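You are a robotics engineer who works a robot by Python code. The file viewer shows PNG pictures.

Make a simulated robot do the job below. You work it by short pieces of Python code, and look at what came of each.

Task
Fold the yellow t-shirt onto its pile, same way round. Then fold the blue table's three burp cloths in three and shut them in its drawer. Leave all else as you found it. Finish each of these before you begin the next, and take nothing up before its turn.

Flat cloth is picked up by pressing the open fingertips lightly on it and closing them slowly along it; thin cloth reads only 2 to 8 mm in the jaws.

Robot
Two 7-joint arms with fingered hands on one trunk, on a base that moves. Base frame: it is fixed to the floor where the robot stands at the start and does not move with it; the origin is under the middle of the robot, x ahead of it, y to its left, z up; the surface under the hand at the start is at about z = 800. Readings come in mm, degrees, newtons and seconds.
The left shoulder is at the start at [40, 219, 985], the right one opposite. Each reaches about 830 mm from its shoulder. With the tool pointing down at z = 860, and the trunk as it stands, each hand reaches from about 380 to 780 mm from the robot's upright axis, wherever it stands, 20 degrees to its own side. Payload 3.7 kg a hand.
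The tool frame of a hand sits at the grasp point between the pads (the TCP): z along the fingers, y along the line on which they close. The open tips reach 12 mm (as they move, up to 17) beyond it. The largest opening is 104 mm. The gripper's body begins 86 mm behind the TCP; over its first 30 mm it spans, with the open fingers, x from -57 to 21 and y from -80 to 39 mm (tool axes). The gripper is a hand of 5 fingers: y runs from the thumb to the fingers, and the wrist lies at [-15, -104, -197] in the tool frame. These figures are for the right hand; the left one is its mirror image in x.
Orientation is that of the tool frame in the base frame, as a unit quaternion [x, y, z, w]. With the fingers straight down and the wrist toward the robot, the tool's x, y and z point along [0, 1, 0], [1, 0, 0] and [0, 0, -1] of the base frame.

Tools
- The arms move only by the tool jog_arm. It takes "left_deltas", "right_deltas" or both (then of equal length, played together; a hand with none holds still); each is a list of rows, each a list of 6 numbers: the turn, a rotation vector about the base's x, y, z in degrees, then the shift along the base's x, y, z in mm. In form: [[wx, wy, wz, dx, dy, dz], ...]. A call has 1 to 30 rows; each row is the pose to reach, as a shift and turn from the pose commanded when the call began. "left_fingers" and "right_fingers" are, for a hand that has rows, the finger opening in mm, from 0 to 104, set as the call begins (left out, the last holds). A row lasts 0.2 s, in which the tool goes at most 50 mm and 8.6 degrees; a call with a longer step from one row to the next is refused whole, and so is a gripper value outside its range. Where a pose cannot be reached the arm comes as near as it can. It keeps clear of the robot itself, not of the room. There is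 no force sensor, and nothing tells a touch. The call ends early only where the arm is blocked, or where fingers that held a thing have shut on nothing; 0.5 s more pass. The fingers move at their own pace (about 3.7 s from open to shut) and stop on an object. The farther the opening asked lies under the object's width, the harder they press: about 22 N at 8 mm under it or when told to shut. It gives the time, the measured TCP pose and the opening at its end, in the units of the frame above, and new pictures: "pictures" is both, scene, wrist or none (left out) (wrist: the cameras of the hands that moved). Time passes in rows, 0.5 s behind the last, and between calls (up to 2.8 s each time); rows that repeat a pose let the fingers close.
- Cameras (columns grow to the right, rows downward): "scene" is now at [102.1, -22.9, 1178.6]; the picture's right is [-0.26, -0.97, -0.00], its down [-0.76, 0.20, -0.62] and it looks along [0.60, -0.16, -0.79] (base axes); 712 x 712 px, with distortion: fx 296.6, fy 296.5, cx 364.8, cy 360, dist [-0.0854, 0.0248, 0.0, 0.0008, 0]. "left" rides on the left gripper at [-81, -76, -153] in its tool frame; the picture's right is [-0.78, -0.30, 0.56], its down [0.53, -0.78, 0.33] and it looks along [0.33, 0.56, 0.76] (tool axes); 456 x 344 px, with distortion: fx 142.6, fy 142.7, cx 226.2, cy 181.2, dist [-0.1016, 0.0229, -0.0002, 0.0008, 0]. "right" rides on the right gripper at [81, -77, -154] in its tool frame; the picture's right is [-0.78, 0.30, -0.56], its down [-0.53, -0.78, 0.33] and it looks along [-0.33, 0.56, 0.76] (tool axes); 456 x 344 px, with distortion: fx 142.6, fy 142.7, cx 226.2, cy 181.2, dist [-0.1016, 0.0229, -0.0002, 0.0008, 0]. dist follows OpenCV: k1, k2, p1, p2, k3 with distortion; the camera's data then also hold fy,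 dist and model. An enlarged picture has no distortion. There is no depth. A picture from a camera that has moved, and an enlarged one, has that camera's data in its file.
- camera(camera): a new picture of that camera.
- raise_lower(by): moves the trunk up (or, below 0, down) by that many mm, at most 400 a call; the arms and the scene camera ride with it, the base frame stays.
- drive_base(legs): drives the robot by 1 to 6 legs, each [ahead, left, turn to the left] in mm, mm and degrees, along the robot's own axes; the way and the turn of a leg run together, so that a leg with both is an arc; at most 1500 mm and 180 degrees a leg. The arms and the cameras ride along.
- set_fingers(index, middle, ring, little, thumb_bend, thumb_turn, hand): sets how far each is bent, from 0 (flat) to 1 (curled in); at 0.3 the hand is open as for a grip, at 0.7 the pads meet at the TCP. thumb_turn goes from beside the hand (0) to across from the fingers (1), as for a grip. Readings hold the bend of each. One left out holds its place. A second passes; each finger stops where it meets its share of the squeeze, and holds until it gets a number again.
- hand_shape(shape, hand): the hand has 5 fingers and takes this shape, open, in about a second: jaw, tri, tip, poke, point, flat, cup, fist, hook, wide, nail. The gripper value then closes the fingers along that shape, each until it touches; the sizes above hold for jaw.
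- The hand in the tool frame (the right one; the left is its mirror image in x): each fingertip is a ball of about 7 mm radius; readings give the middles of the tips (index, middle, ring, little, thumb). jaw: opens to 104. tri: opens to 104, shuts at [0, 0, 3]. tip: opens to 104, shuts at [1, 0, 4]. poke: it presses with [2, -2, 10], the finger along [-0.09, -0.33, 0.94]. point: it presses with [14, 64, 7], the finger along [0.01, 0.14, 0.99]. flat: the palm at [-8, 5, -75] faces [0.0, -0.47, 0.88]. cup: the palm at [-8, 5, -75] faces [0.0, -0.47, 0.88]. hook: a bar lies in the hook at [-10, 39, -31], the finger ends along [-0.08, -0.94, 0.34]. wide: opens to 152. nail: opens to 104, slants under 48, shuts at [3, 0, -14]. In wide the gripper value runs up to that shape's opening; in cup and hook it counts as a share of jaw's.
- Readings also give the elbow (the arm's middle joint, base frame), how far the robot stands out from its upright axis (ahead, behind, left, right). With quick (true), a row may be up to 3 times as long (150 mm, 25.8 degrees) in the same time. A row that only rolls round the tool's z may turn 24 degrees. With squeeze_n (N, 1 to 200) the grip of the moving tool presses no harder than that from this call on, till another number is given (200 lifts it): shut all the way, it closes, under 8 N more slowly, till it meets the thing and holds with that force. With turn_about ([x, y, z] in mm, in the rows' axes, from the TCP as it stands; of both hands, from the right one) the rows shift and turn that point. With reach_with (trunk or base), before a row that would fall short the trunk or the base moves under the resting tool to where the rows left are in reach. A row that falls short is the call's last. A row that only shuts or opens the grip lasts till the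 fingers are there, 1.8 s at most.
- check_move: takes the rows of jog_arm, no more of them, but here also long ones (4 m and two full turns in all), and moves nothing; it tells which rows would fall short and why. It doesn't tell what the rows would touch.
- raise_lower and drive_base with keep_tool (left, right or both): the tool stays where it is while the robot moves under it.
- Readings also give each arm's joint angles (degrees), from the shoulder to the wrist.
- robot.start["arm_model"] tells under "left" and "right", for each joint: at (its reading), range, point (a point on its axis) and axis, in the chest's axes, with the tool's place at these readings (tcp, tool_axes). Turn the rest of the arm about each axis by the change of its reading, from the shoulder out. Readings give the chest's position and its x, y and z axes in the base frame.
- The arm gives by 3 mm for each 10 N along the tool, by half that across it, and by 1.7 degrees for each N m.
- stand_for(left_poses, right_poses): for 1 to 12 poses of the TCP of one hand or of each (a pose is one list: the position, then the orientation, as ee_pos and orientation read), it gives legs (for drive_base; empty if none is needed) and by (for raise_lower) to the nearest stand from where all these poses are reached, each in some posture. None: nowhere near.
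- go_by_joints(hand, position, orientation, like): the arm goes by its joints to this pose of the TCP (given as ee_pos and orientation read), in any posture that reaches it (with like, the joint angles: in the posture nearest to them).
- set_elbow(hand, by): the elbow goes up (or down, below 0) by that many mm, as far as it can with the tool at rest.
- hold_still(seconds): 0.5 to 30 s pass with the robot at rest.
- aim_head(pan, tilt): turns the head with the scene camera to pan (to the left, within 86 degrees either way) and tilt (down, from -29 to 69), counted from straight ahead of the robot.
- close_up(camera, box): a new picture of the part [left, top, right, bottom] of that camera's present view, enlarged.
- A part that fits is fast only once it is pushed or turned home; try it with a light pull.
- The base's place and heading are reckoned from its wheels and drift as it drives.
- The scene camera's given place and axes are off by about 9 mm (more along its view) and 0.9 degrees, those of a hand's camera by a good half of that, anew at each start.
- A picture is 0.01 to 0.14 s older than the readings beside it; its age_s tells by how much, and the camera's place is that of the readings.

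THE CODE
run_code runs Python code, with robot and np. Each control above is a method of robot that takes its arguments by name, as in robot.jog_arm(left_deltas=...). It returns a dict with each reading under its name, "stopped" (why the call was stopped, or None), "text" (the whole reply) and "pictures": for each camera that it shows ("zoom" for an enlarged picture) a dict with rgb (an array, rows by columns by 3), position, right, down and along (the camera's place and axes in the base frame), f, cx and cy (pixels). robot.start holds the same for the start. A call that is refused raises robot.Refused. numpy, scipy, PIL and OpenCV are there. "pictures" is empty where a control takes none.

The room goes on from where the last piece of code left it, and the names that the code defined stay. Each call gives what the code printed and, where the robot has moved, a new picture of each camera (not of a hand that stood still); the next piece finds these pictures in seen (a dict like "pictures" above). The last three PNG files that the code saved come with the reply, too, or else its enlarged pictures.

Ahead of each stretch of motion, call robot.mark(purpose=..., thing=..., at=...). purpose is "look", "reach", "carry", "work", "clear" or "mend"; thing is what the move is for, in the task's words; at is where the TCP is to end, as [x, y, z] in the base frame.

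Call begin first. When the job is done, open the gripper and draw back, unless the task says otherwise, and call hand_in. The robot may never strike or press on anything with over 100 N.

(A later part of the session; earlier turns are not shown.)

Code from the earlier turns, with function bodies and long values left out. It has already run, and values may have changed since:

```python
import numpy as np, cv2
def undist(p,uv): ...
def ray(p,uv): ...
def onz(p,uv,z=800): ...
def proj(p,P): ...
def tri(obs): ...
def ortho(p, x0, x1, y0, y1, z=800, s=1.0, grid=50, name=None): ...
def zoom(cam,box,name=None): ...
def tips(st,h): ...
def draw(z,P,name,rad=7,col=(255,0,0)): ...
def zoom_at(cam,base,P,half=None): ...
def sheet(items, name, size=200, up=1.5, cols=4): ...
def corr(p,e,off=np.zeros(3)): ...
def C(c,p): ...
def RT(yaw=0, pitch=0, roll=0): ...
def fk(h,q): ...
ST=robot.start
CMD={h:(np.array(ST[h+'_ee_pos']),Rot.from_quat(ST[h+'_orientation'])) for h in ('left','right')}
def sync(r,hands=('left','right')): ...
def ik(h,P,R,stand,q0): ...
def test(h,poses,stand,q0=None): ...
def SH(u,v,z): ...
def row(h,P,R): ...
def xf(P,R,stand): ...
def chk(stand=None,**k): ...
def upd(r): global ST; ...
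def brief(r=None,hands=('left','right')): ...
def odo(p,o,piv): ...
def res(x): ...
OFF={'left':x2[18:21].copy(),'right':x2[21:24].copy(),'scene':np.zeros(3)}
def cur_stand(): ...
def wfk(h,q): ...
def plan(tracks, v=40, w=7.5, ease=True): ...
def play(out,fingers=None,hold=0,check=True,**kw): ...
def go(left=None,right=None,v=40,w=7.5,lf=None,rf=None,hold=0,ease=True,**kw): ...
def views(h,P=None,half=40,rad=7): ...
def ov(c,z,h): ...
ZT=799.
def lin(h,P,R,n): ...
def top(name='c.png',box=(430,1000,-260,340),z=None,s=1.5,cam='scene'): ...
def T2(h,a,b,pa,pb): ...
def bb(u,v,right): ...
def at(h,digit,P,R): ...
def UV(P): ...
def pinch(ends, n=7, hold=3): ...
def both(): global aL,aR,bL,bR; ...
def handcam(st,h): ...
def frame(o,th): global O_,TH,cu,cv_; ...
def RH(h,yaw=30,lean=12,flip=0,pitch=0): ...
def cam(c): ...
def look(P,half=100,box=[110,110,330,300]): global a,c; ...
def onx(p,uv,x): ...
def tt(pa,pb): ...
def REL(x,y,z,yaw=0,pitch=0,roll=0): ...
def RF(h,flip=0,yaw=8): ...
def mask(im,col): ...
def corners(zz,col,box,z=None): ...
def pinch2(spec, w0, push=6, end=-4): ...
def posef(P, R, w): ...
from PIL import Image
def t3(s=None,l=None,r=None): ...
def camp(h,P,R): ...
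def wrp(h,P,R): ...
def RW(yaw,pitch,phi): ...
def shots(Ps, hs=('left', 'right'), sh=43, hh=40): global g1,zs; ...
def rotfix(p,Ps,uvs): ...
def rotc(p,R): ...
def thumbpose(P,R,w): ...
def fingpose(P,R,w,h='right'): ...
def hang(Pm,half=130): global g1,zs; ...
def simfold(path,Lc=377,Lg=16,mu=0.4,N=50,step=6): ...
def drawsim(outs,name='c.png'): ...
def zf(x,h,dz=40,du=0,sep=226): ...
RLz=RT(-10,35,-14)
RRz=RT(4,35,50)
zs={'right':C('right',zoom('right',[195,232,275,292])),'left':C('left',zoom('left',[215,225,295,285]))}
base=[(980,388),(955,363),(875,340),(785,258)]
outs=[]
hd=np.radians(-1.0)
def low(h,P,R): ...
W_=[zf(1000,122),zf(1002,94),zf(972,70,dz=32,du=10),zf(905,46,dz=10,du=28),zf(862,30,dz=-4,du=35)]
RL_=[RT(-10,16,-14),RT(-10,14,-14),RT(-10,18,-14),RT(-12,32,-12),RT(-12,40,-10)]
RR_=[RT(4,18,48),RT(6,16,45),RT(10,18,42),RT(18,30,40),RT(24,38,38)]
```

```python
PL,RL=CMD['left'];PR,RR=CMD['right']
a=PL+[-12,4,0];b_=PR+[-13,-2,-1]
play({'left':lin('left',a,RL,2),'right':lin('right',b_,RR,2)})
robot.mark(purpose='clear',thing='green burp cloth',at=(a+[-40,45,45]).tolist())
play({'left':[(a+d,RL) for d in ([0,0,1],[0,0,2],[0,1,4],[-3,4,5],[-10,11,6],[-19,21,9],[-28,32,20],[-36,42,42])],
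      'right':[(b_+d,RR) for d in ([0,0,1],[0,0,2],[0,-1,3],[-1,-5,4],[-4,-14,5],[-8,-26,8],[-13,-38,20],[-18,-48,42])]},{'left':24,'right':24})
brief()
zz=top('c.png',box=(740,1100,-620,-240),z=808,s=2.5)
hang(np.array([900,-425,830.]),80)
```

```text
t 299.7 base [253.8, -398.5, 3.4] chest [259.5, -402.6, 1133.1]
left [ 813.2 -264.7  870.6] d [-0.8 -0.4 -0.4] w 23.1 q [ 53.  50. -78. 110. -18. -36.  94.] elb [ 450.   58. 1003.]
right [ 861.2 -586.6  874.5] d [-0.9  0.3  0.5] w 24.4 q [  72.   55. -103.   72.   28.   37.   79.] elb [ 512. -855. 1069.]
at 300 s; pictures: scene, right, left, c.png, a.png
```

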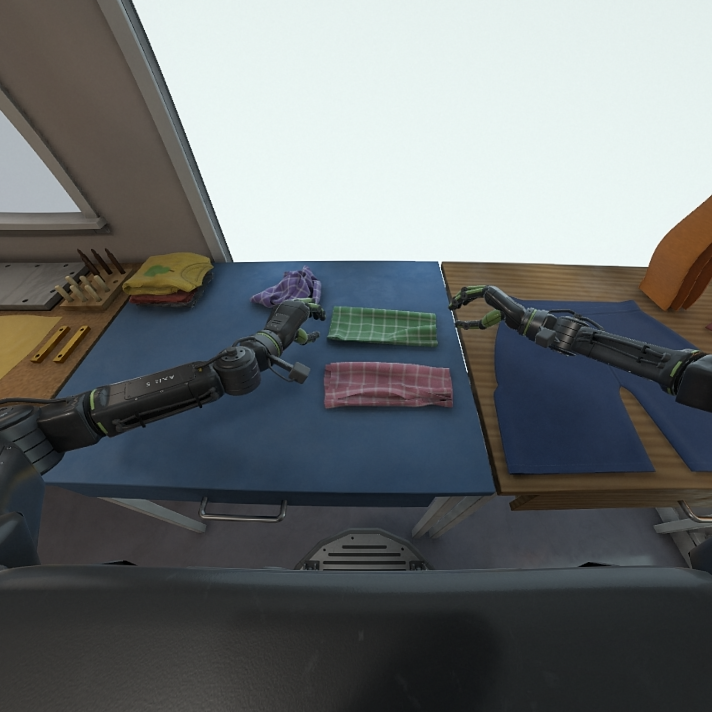

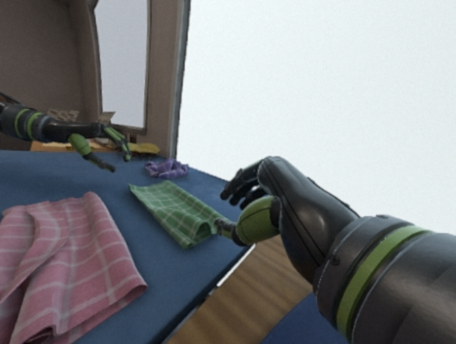

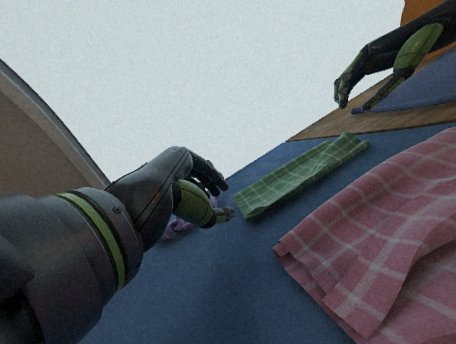

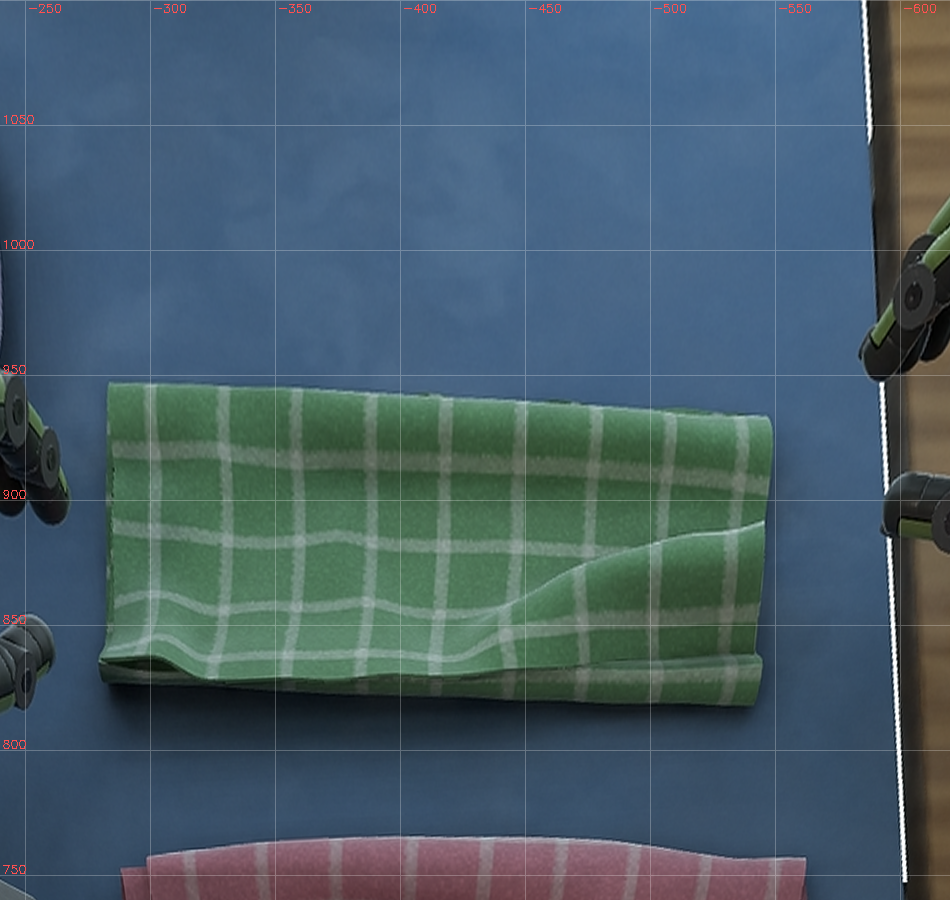

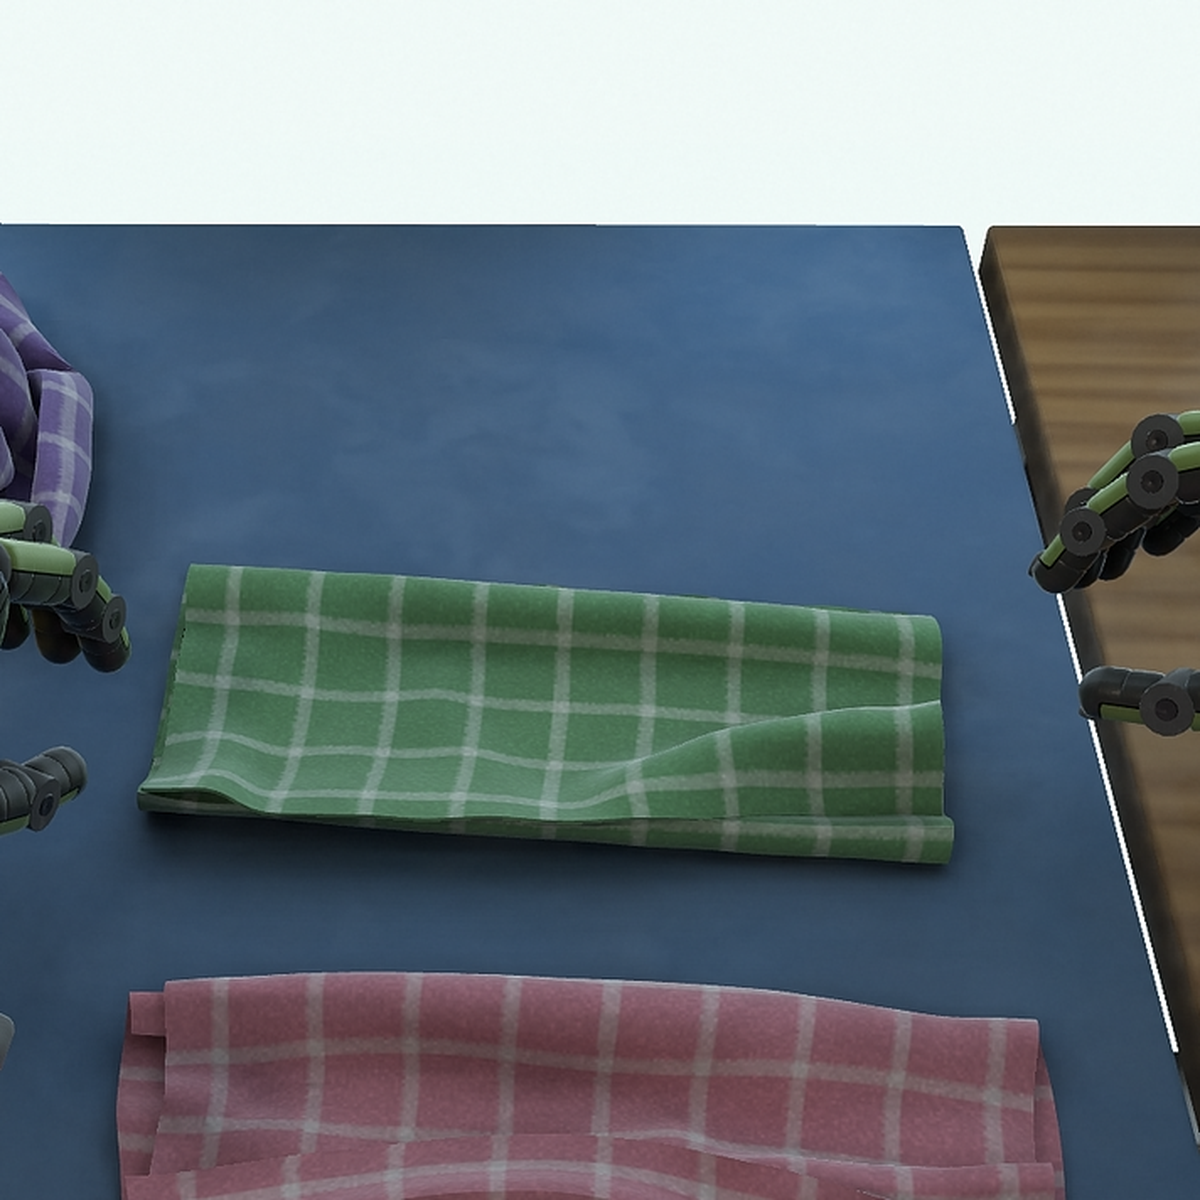

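```python
shots(np.array([1020,-140,820.]),sh=42,hh=40)
```

```text
at 300 s; pictures: a.png, b.png
```

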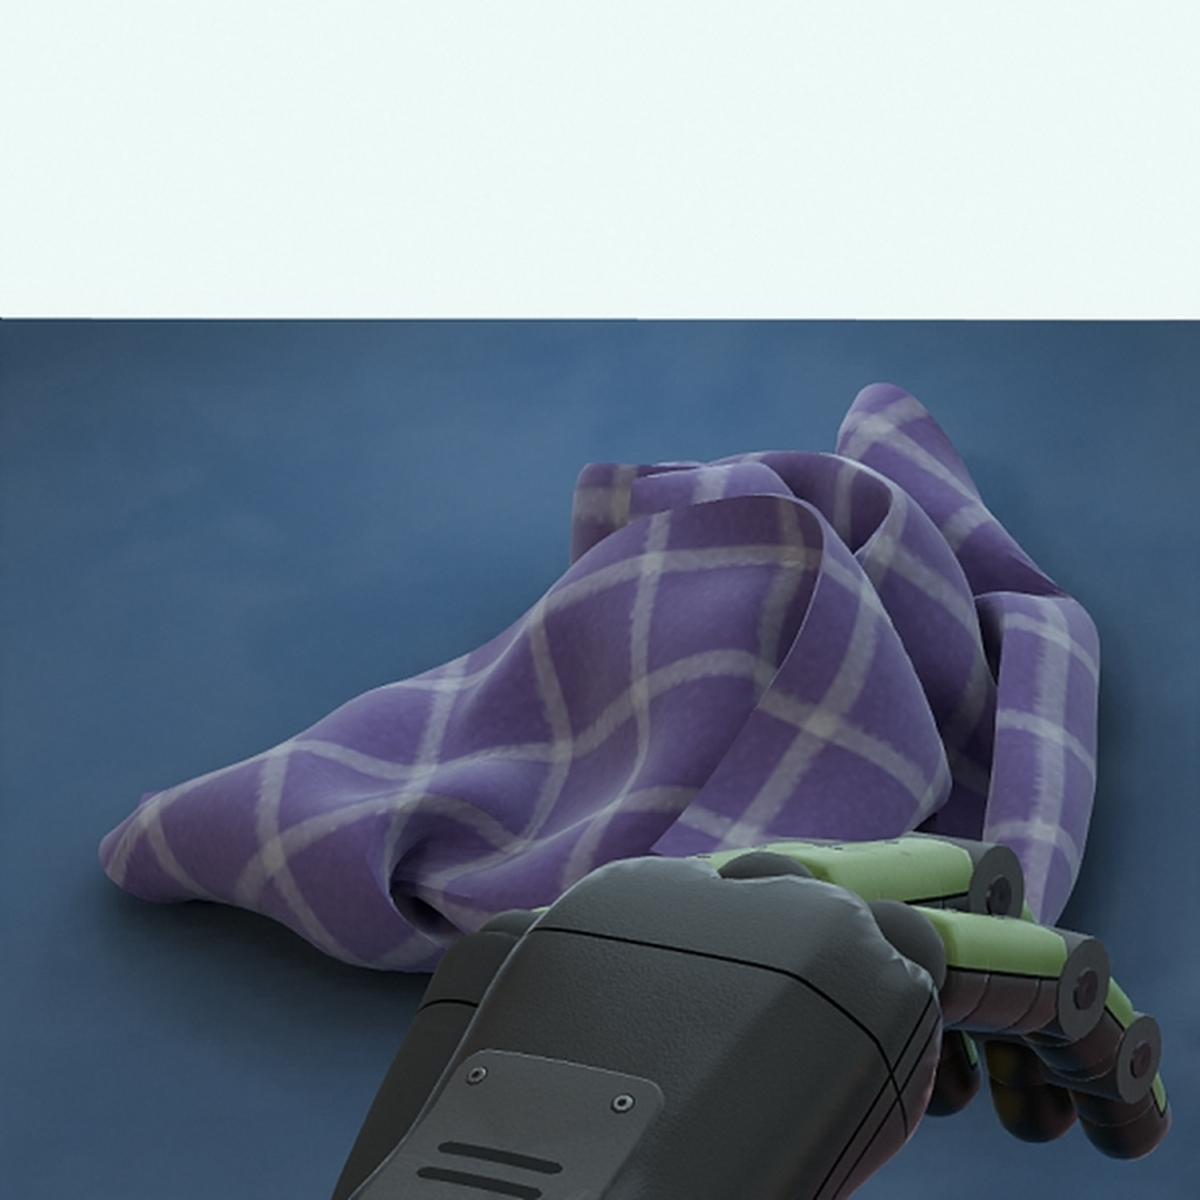

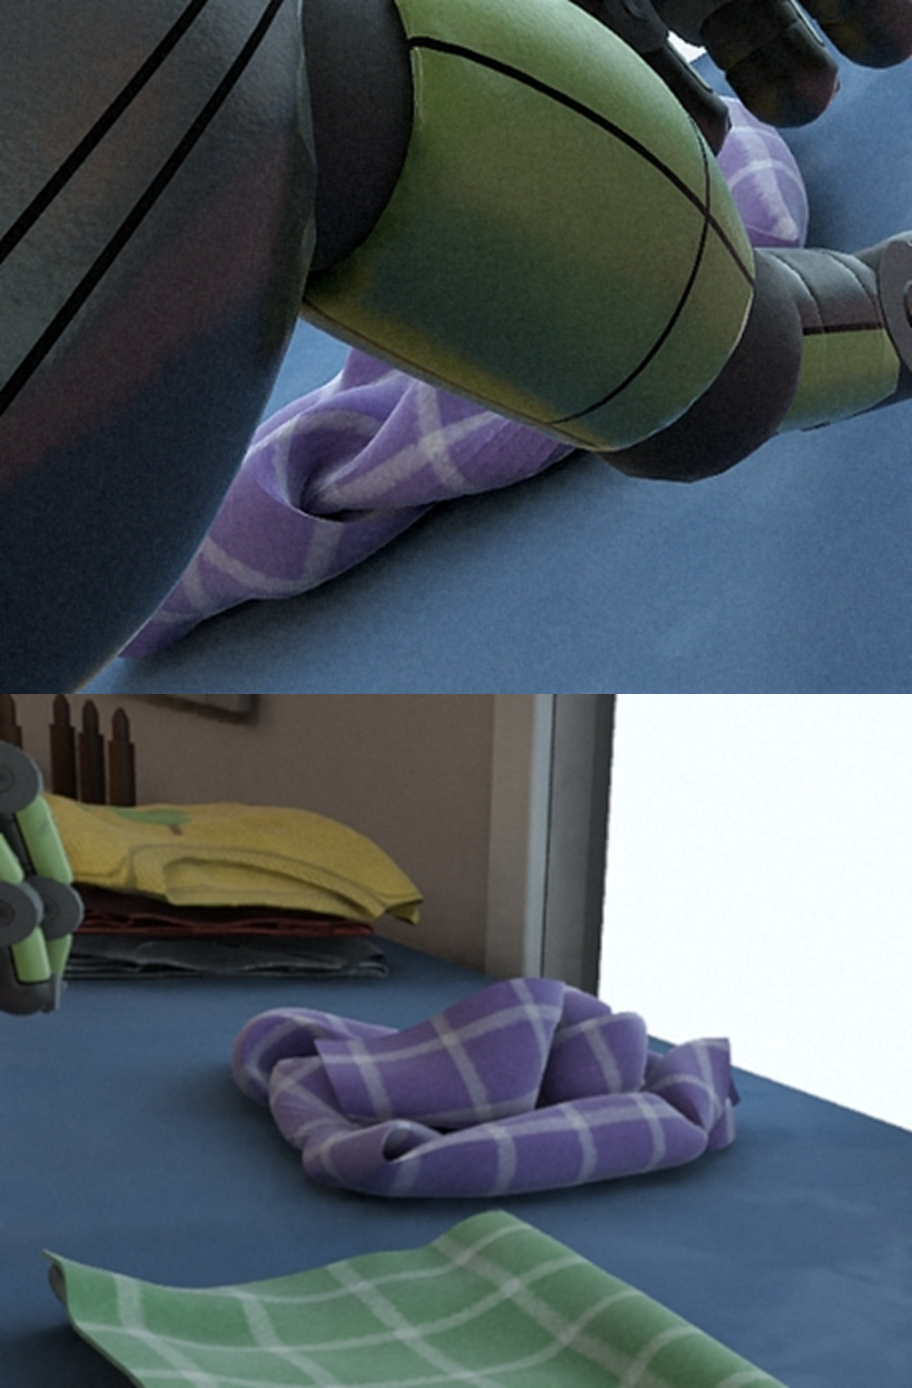

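```python
robot.mark(purpose='reach',thing='purple burp cloth',at=[890,-165,885])
r=robot.drive_base(legs=[[0,250,0]]); upd(r); sync(r); brief()
shots(np.array([1000,-150,820.]),sh=42,hh=45)
```

```text
t 302.0 base [243.0, -148.2, 3.1] chest [245.9, -146.2, 1133.4]
left [799.8  -9.4 870.7] d [0. 0. 0.] w 23.1 q [ 53.  50. -78. 110. -18. -36.  94.] elb [ 436.  313. 1003.]
right [ 847.2 -331.   874.2] d [0. 0. 0.] w 24.4 q [  72.   55. -103.   72.   28.   37.   79.] elb [ 497. -600. 1069.]
at 302 s; pictures: scene, right, left, a.png, b.png
```

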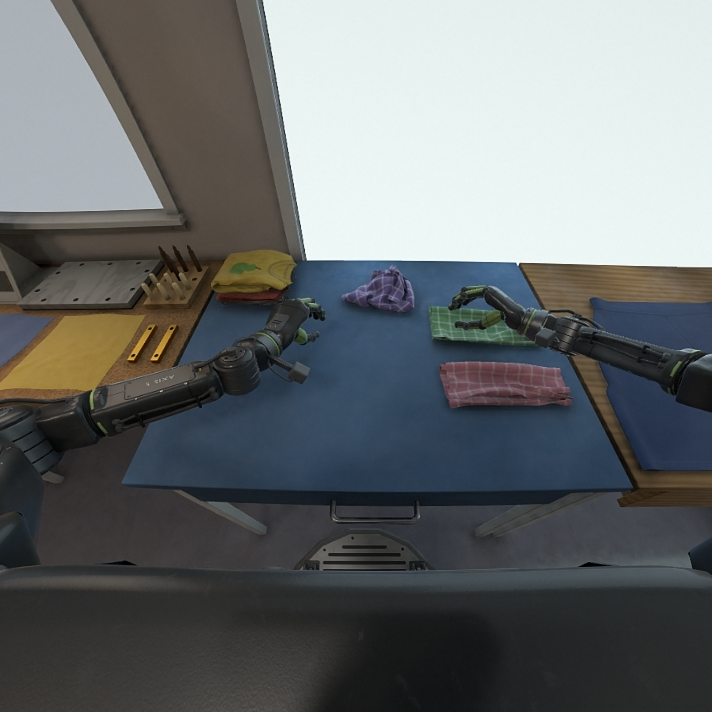

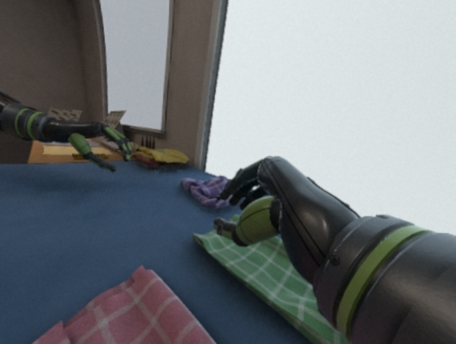

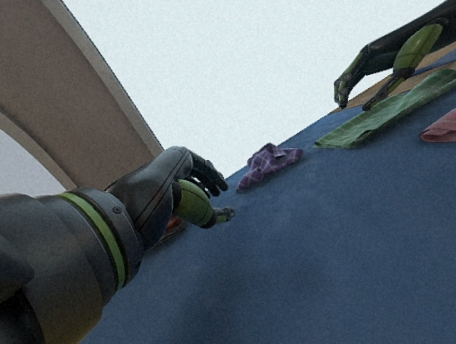

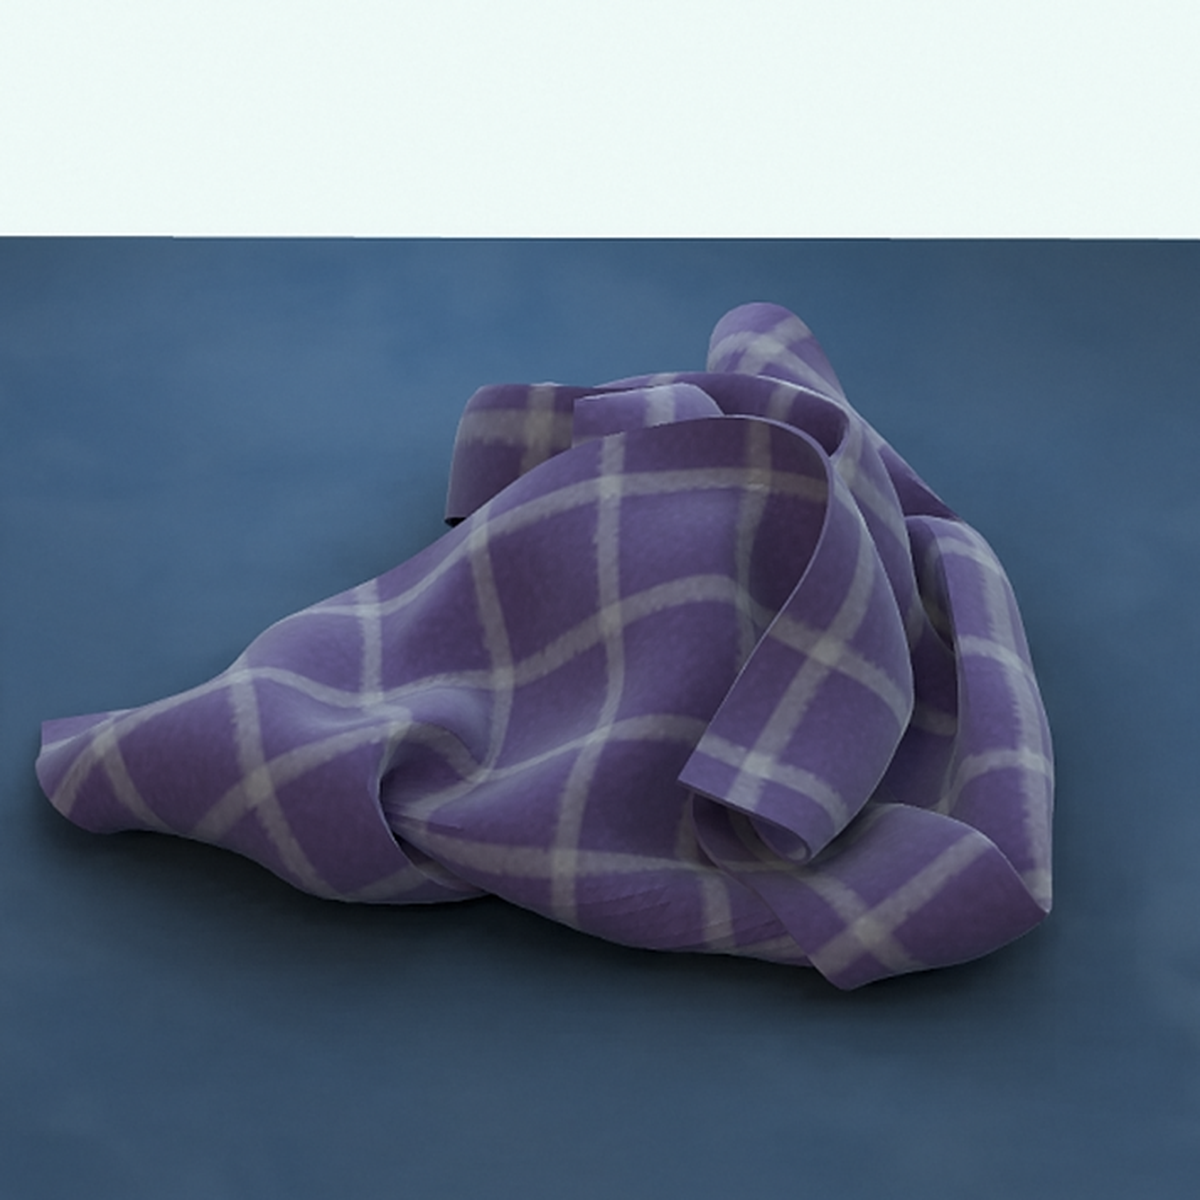

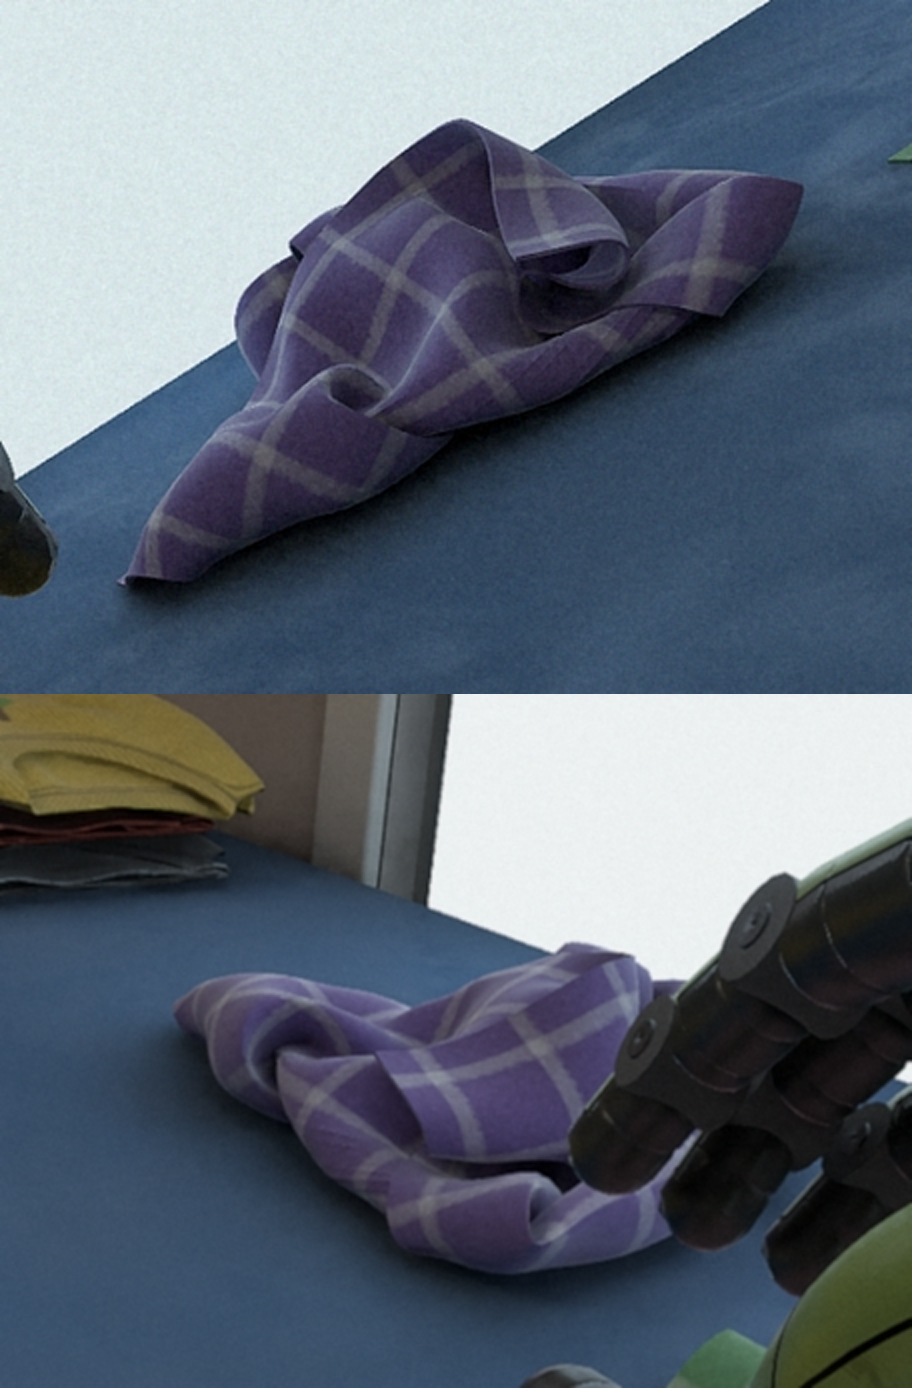

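```python
for n,a in dict(B=dict(s=(678,780),l=(517,257),r=(373,1052)),c11=dict(s=(757,765),l=(548,235),r=(435,1078)),c12=dict(s=(822,652),l=(535,182),r=(542,1052)),e1=dict(s=(697,745),l=(510,240),r=(420,1050)),
  n1=dict(s=(742,808),l=(553,250),r=(395,1085)),tube=dict(s=(808,858),l=(618,243),r=(428,1155)),A=dict(s=(42,720),l=(118,582),r=(174,1005)),C=dict(s=(848,990),l=(722,316)),cc=dict(s=(865,932),l=(705,268),r=(425,1205)),
  under=dict(s=(715,868),l=(560,335)),x5=dict(s=(610,488),l=(330,235))).items(): print(n,*t3(**a))
```

```text
B [ 947.6 -167.7  834.1] [4.1, 3.4, 1.5]
c11 [ 956.6 -182.1  831. ] [4.4, 4.4, 1.3]
c12 [ 981.  -195.1  838.5] [4.3, 4.0, 1.9]
e1 [ 958.6 -172.2  834.6] [5.1, 4.1, 2.3]
n1 [ 946.8 -178.3  829.5] [5.2, 5.3, 1.1]
tube [ 945.7 -193.3  819.4] [5.0, 7.4, 3.2]
A [982.4 -41.1 805.4] [4.7, 3.5, 4.8]
C [ 927.8 -200.   800. ] [3.4, 3.4]
cc [ 935.5 -204.2  809.4] [4.0, 3.4, 1.3]
under [ 952.6 -173.4  808.1] [4.7, 4.7]
x5 [1009.9 -149.6  851.1] [5.0, 5.0]
at 302 s; pictures: none, as the robot has not moved
```

```python
Rg=RT(-22,52); S=cur_stand()
p1=thumbpose((880,-215,860),RT(0,45,15),56); p2=thumbpose((925,-164,833),Rg,56)
test('right',[p1,p2,thumbpose((962,-177,824),Rg,56)],S)
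print(p2[0].round(),wrp('right',*p2).round(),camp('right',*p2).round())
robot.mark(purpose='reach',thing='purple burp cloth',at=p2[0].tolist())
go(right=[((865,-280,885),RT(14,41,27)),p1,p2],left=[((800,10,925),RT(-16,36,-20)),((805,25,970),RT(-21,32,-33)),((810,30,990),RT(-25,30,-40))],rf=56,lf=40,v=26)
brief(); print(np.round(tips(ST,'right'),1))
shots(np.array([950,-172,830.]),sh=40,hh=40)
```

```text
right [ 903.2 -215.6  886.3] [ 42.  31. -56.  93. -23. -41.  85.] err 0.0 elbow [ 501. -499.  933.]
right [ 943.3 -171.4  862. ] [ 50.  -1. -64.  55. -47. -74.  94.] err 0.0 elbow [ 544. -324.  939.]
right [ 980.3 -184.4  853. ] [ 56.  -4. -68.  40. -44. -67. 102.] err 0.0 elbow [ 559. -305.  963.]
[ 943. -171.  862.] [ 734. -103.  901.] [817. -33. 896.]
t 305.4 base [243.0, -148.2, 3.1] chest [246.4, -144.5, 1132.7]
left [809.9  29.9 990.1] d [-0.1 -0.1  0.1] w 37.6 q [ 101.   52. -121.   85.   20.   30.  105.] elb [ 465.  325. 1165.]
right [ 943.5 -172.7  862.1] d [ 0.2 -1.3  0.1] w 54.6 q [ 38. -12. -32.  57. -75. -58.  84.] elb [ 493. -277.  900.]
[[ 969.1 -176.   886.7]
 [ 963.  -192.7  887. ]
 [ 953.2 -205.8  889.8]
 [ 939.5 -217.7  899. ]
 [ 925.3 -165.8  831.9]]
at 305 s; pictures: scene, right, left, a.png, b.png
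```

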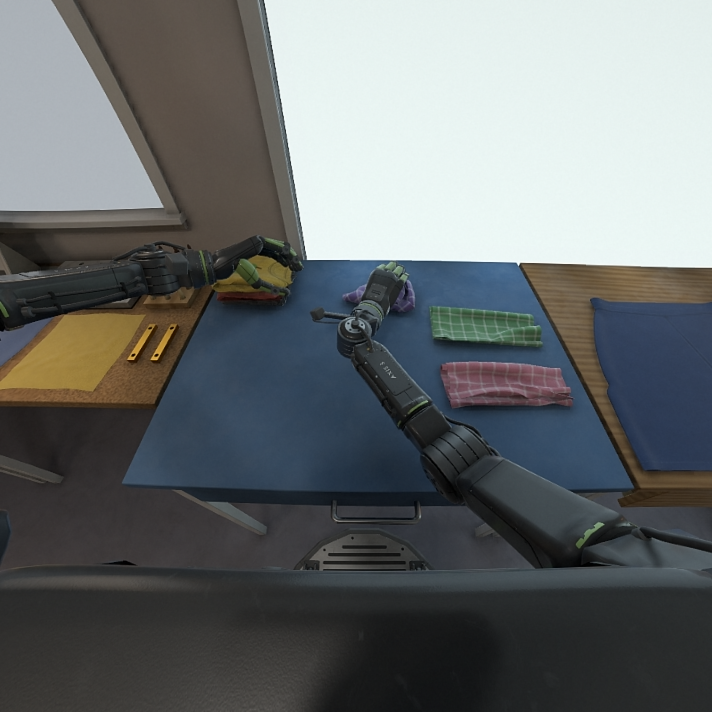

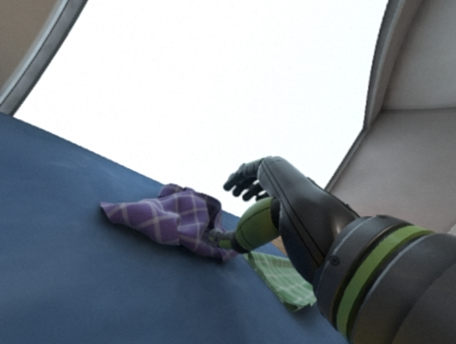

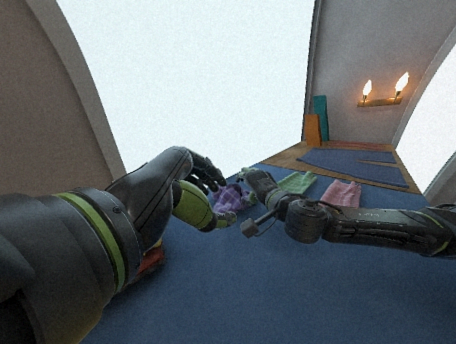

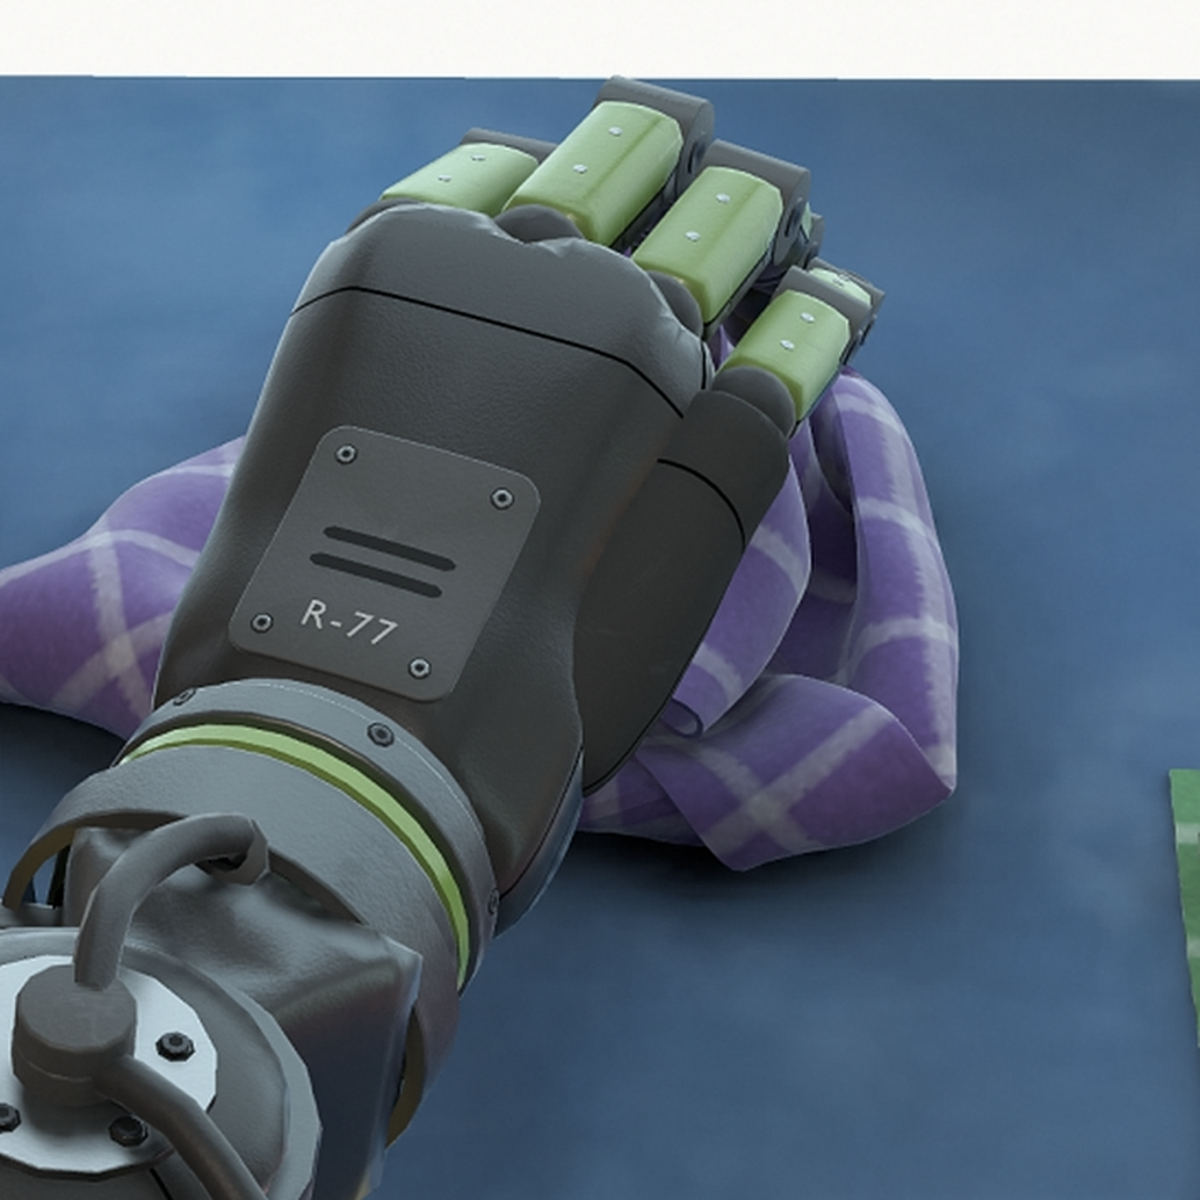

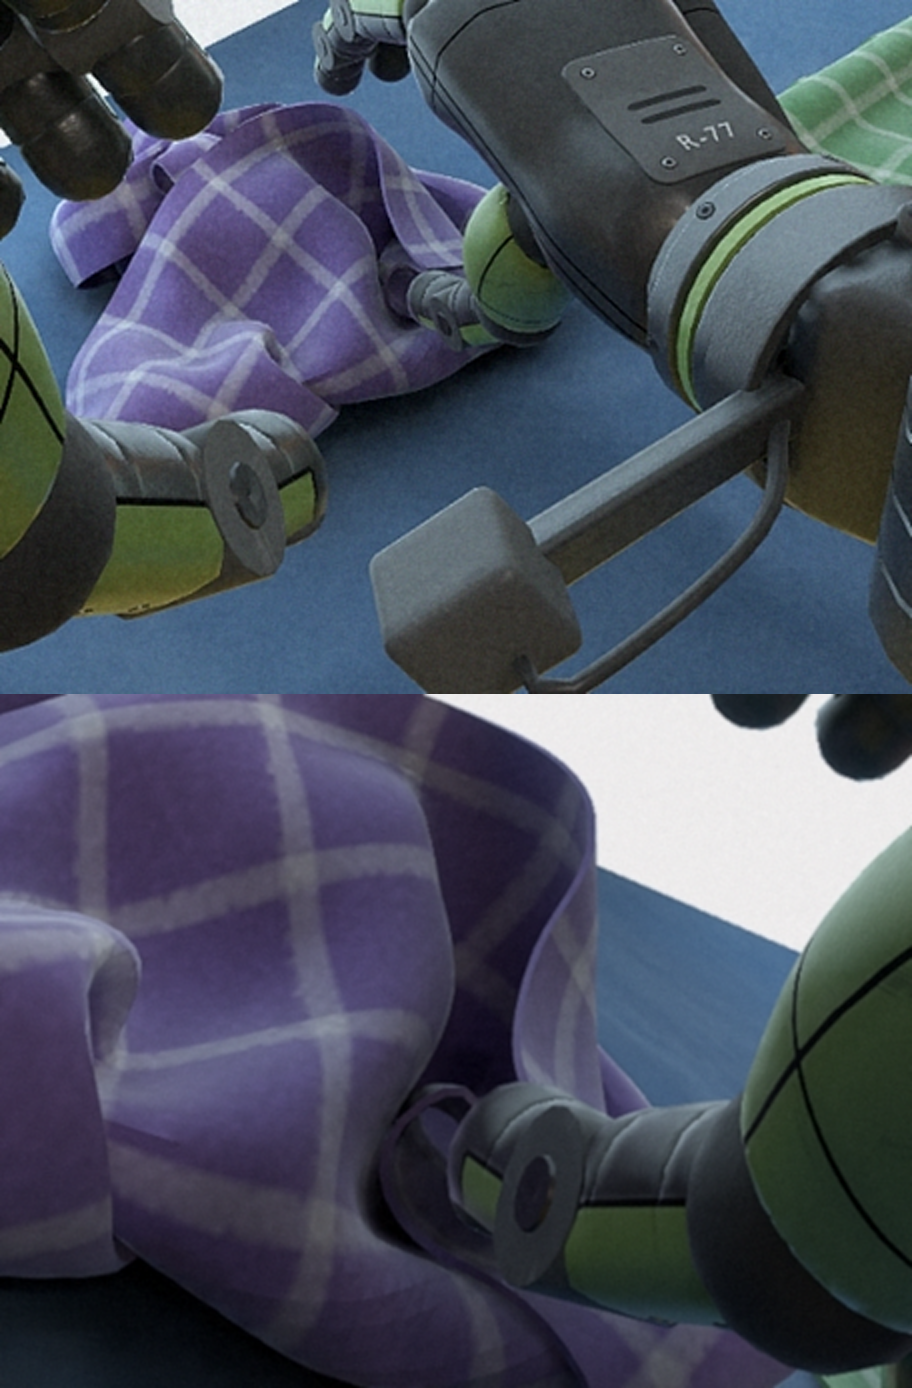

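```python
tp=tips(ST,'right')
zs['right']['position']=np.array(zs['right']['position'])-OFF['right']
print('right',(proj(zs['right'],tp)+.5)*2+[0,694])
print('left',(proj(zs['left'],tp)+.5)*2)
zs['left']=rotc(zs['left'],rotfix(zs['left'],tp[[0,4]],(np.array([(338,72),(412,295)])+.5)/2-.5))
old=np.array([(947.6,-167.7,834.1),(956.6,-182.1,831),(981,-195.1,838.5),(958.6,-172.2,834.6),(1009.9,-149.6,851.1)])
print((proj(zs['right'],old)+.5)*2+[0,694]); print((proj(zs['left'],old)+.5)*2)
for n,a in dict(c12=dict(l=(408,185),r=(573,965)),e2=dict(l=(385,178),r=(550,930)),e1=dict(l=(412,250),r=(517,1052)),x=dict(l=(287,200),r=(303,870)),x2=dict(l=(333,283),r=(327,1030))).items(): print(n,*t3(**a))
```

```text
right [[ 651.4  615.5]
 [ 751.1  681.5]
 [ 859.6  733.7]
 [1009.7  757.7]
 [ 513.7 1169.1]]
left [[376.7 115.6]
 [429.1 100.9]
 [482.9  86.1]
 [544.4  55.8]
 [473.8 340.2]]
[[ 447.2 1025.7]
 [ 480.5 1025.6]
 [ 495.1  899. ]
 [ 436.1  975.4]
 [ 232.6  621.2]]
[[369.3 259.4]
 [378.2 238.3]
 [346.5 176.5]
 [351.7 239.4]
 [179.7 169.2]]
c12 [ 961.  -198.5  840.7] [2.4, 2.4]
e2 [ 967.3 -196.1  842. ] [1.6, 1.6]
e1 [ 939.5 -174.8  836.9] [2.2, 2.2]
x [1003.3 -185.   823.9] [3.7, 3.7]
x2 [ 958.2 -162.5  823.6] [0.2, 0.2]
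at 305 s; pictures: none, as the robot has not moved
```

```python
L=[thumbpose(p,Rg,56) for p in [(924,-165,828),(928,-168,826),(934,-173,825.5),(939,-177,826)]]
play({'right':L})
brief(hands=['right']); print(np.round(tips(ST,'right'),1))
shots(np.array([945,-176,832.]),sh=40,hh=38)
```

```text
t 306.7 base [243.0, -148.2, 3.1] chest [246.5, -144.6, 1133.2]
right [ 957.8 -185.6  855. ] d [ 0.5 -1.2  0. ] w 54.6 q [ 42.  -8. -39.  52. -69. -60.  88.] elb [ 512. -295.  911.]
[[ 983.4 -189.   879.6]
 [ 977.3 -205.6  879.8]
 [ 967.5 -218.8  882.6]
 [ 953.9 -230.7  891.8]
 [ 939.6 -178.6  824.8]]
at 307 s; pictures: scene, right, a.png, b.png
```

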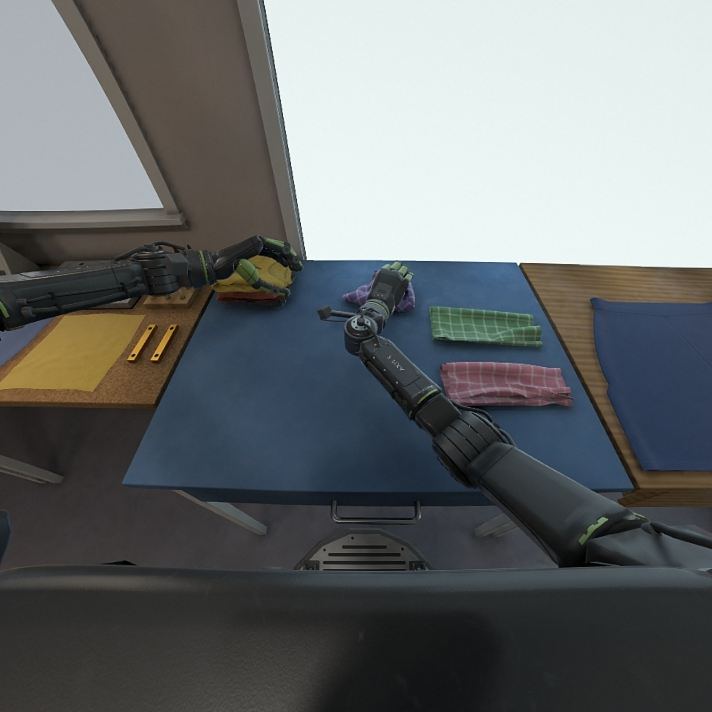

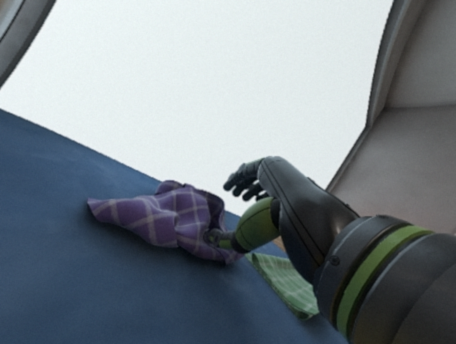

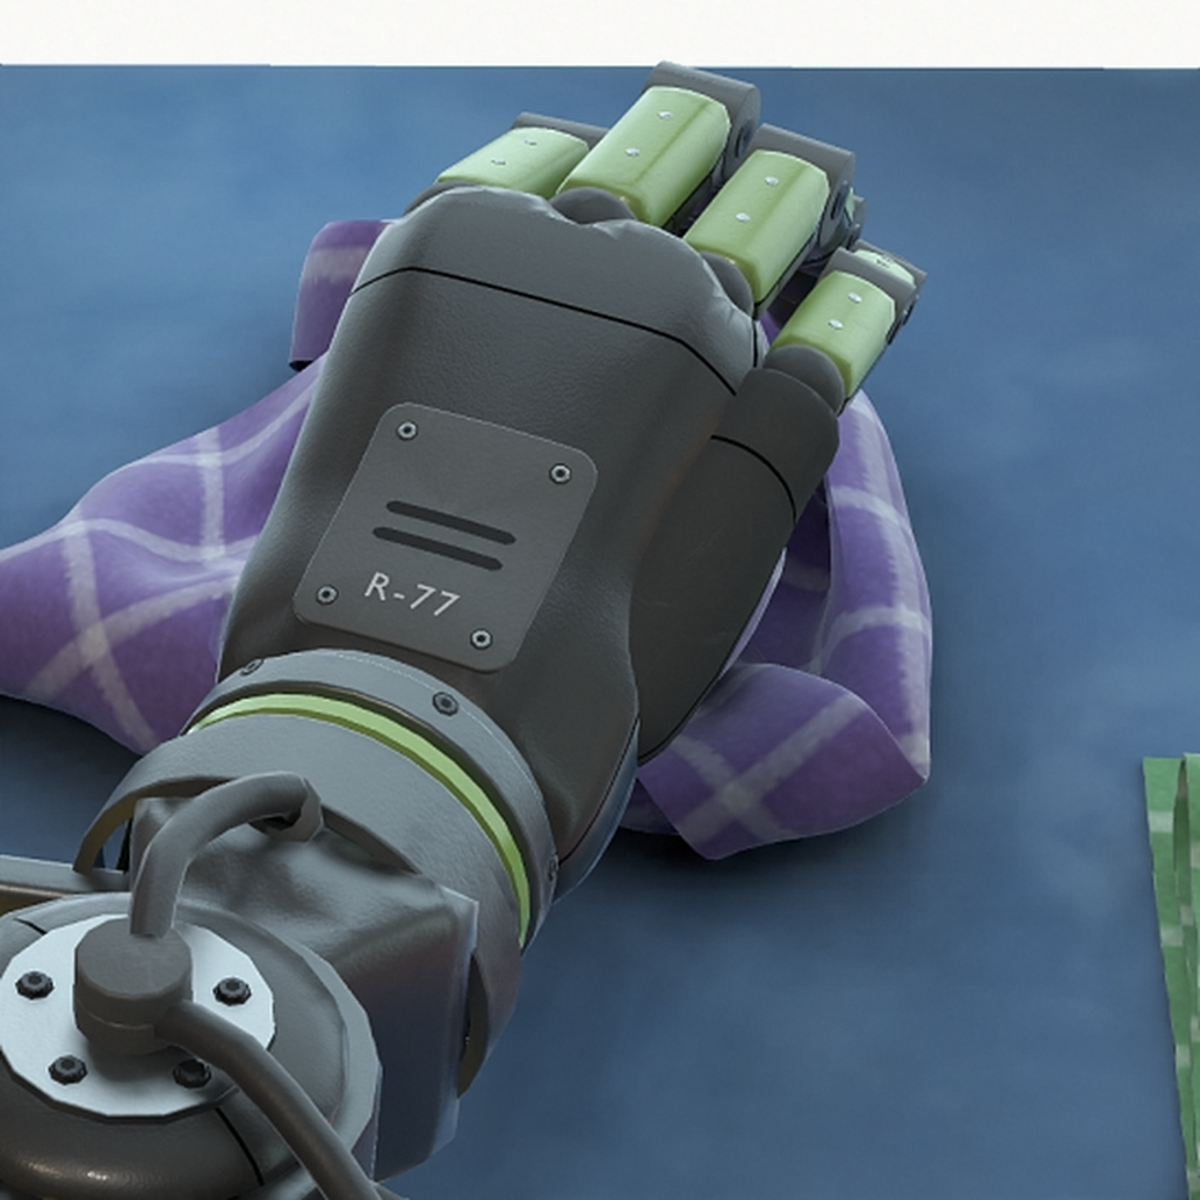

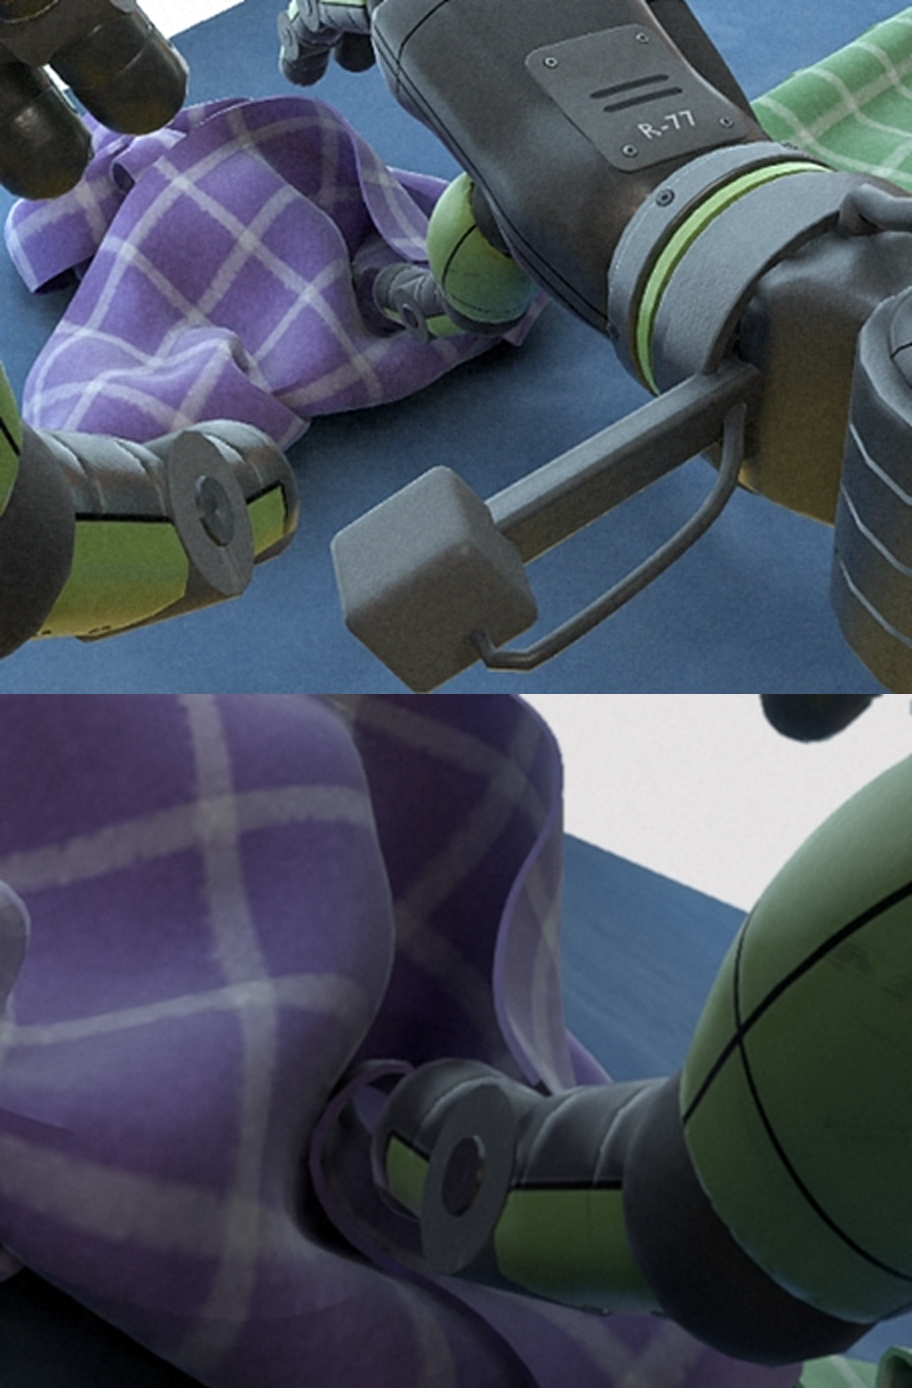

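```python
tp=tips(ST,'right')
zs['right']['position']=np.array(zs['right']['position'])-OFF['right']
print('right',(proj(zs['right'],tp)+.5)*2+[0,694])
zs['left']=rotc(zs['left'],rotfix(zs['left'],tp[[0,4]],(np.array([(300,62),(378,290)])+.5)/2-.5))
for n,a in dict(thumb=dict(l=(378,290),r=(425,1135)),c12=dict(l=(383,180),r=(548,915)),e2=dict(l=(360,172),r=(522,878)),e1=dict(l=(385,240),r=(497,1005)),B=dict(l=(414,262),r=(538,1087)),x2=dict(l=(303,300),r=(255,1000))).items(): print(n,*t3(**a))
w=C('left',zoom_at('left',cam('left'),np.array([950,-178,832.]),20)); w2=C('right',zoom_at('right',cam('right'),np.array([940,-178,832.]),20))
Image.fromarray(np.vstack([cv2.resize(z['rgb'],None,fx=2,fy=2,interpolation=cv2.INTER_CUBIC) for z in (w,w2)])).save('c.png')
```

```text
right [[ 586.2  568.5]
 [ 690.7  638. ]
 [ 804.5  693. ]
 [ 962.1  718.4]
 [ 441.7 1150.1]]
thumb [ 939.8 -175.1  825.9] [0.2, 0.2]
c12 [ 961.1 -199.4  843.5] [2.4, 2.4]
e2 [ 967.7 -198.   844.5] [1.6, 1.6]
e1 [ 943.4 -179.7  839. ] [1.8, 1.8]
B [ 931.5 -177.9  837.6] [1.9, 1.9]
x2 [ 948.7 -153.4  830. ] [0.3, 0.3]
at 307 s; pictures: c.png
```

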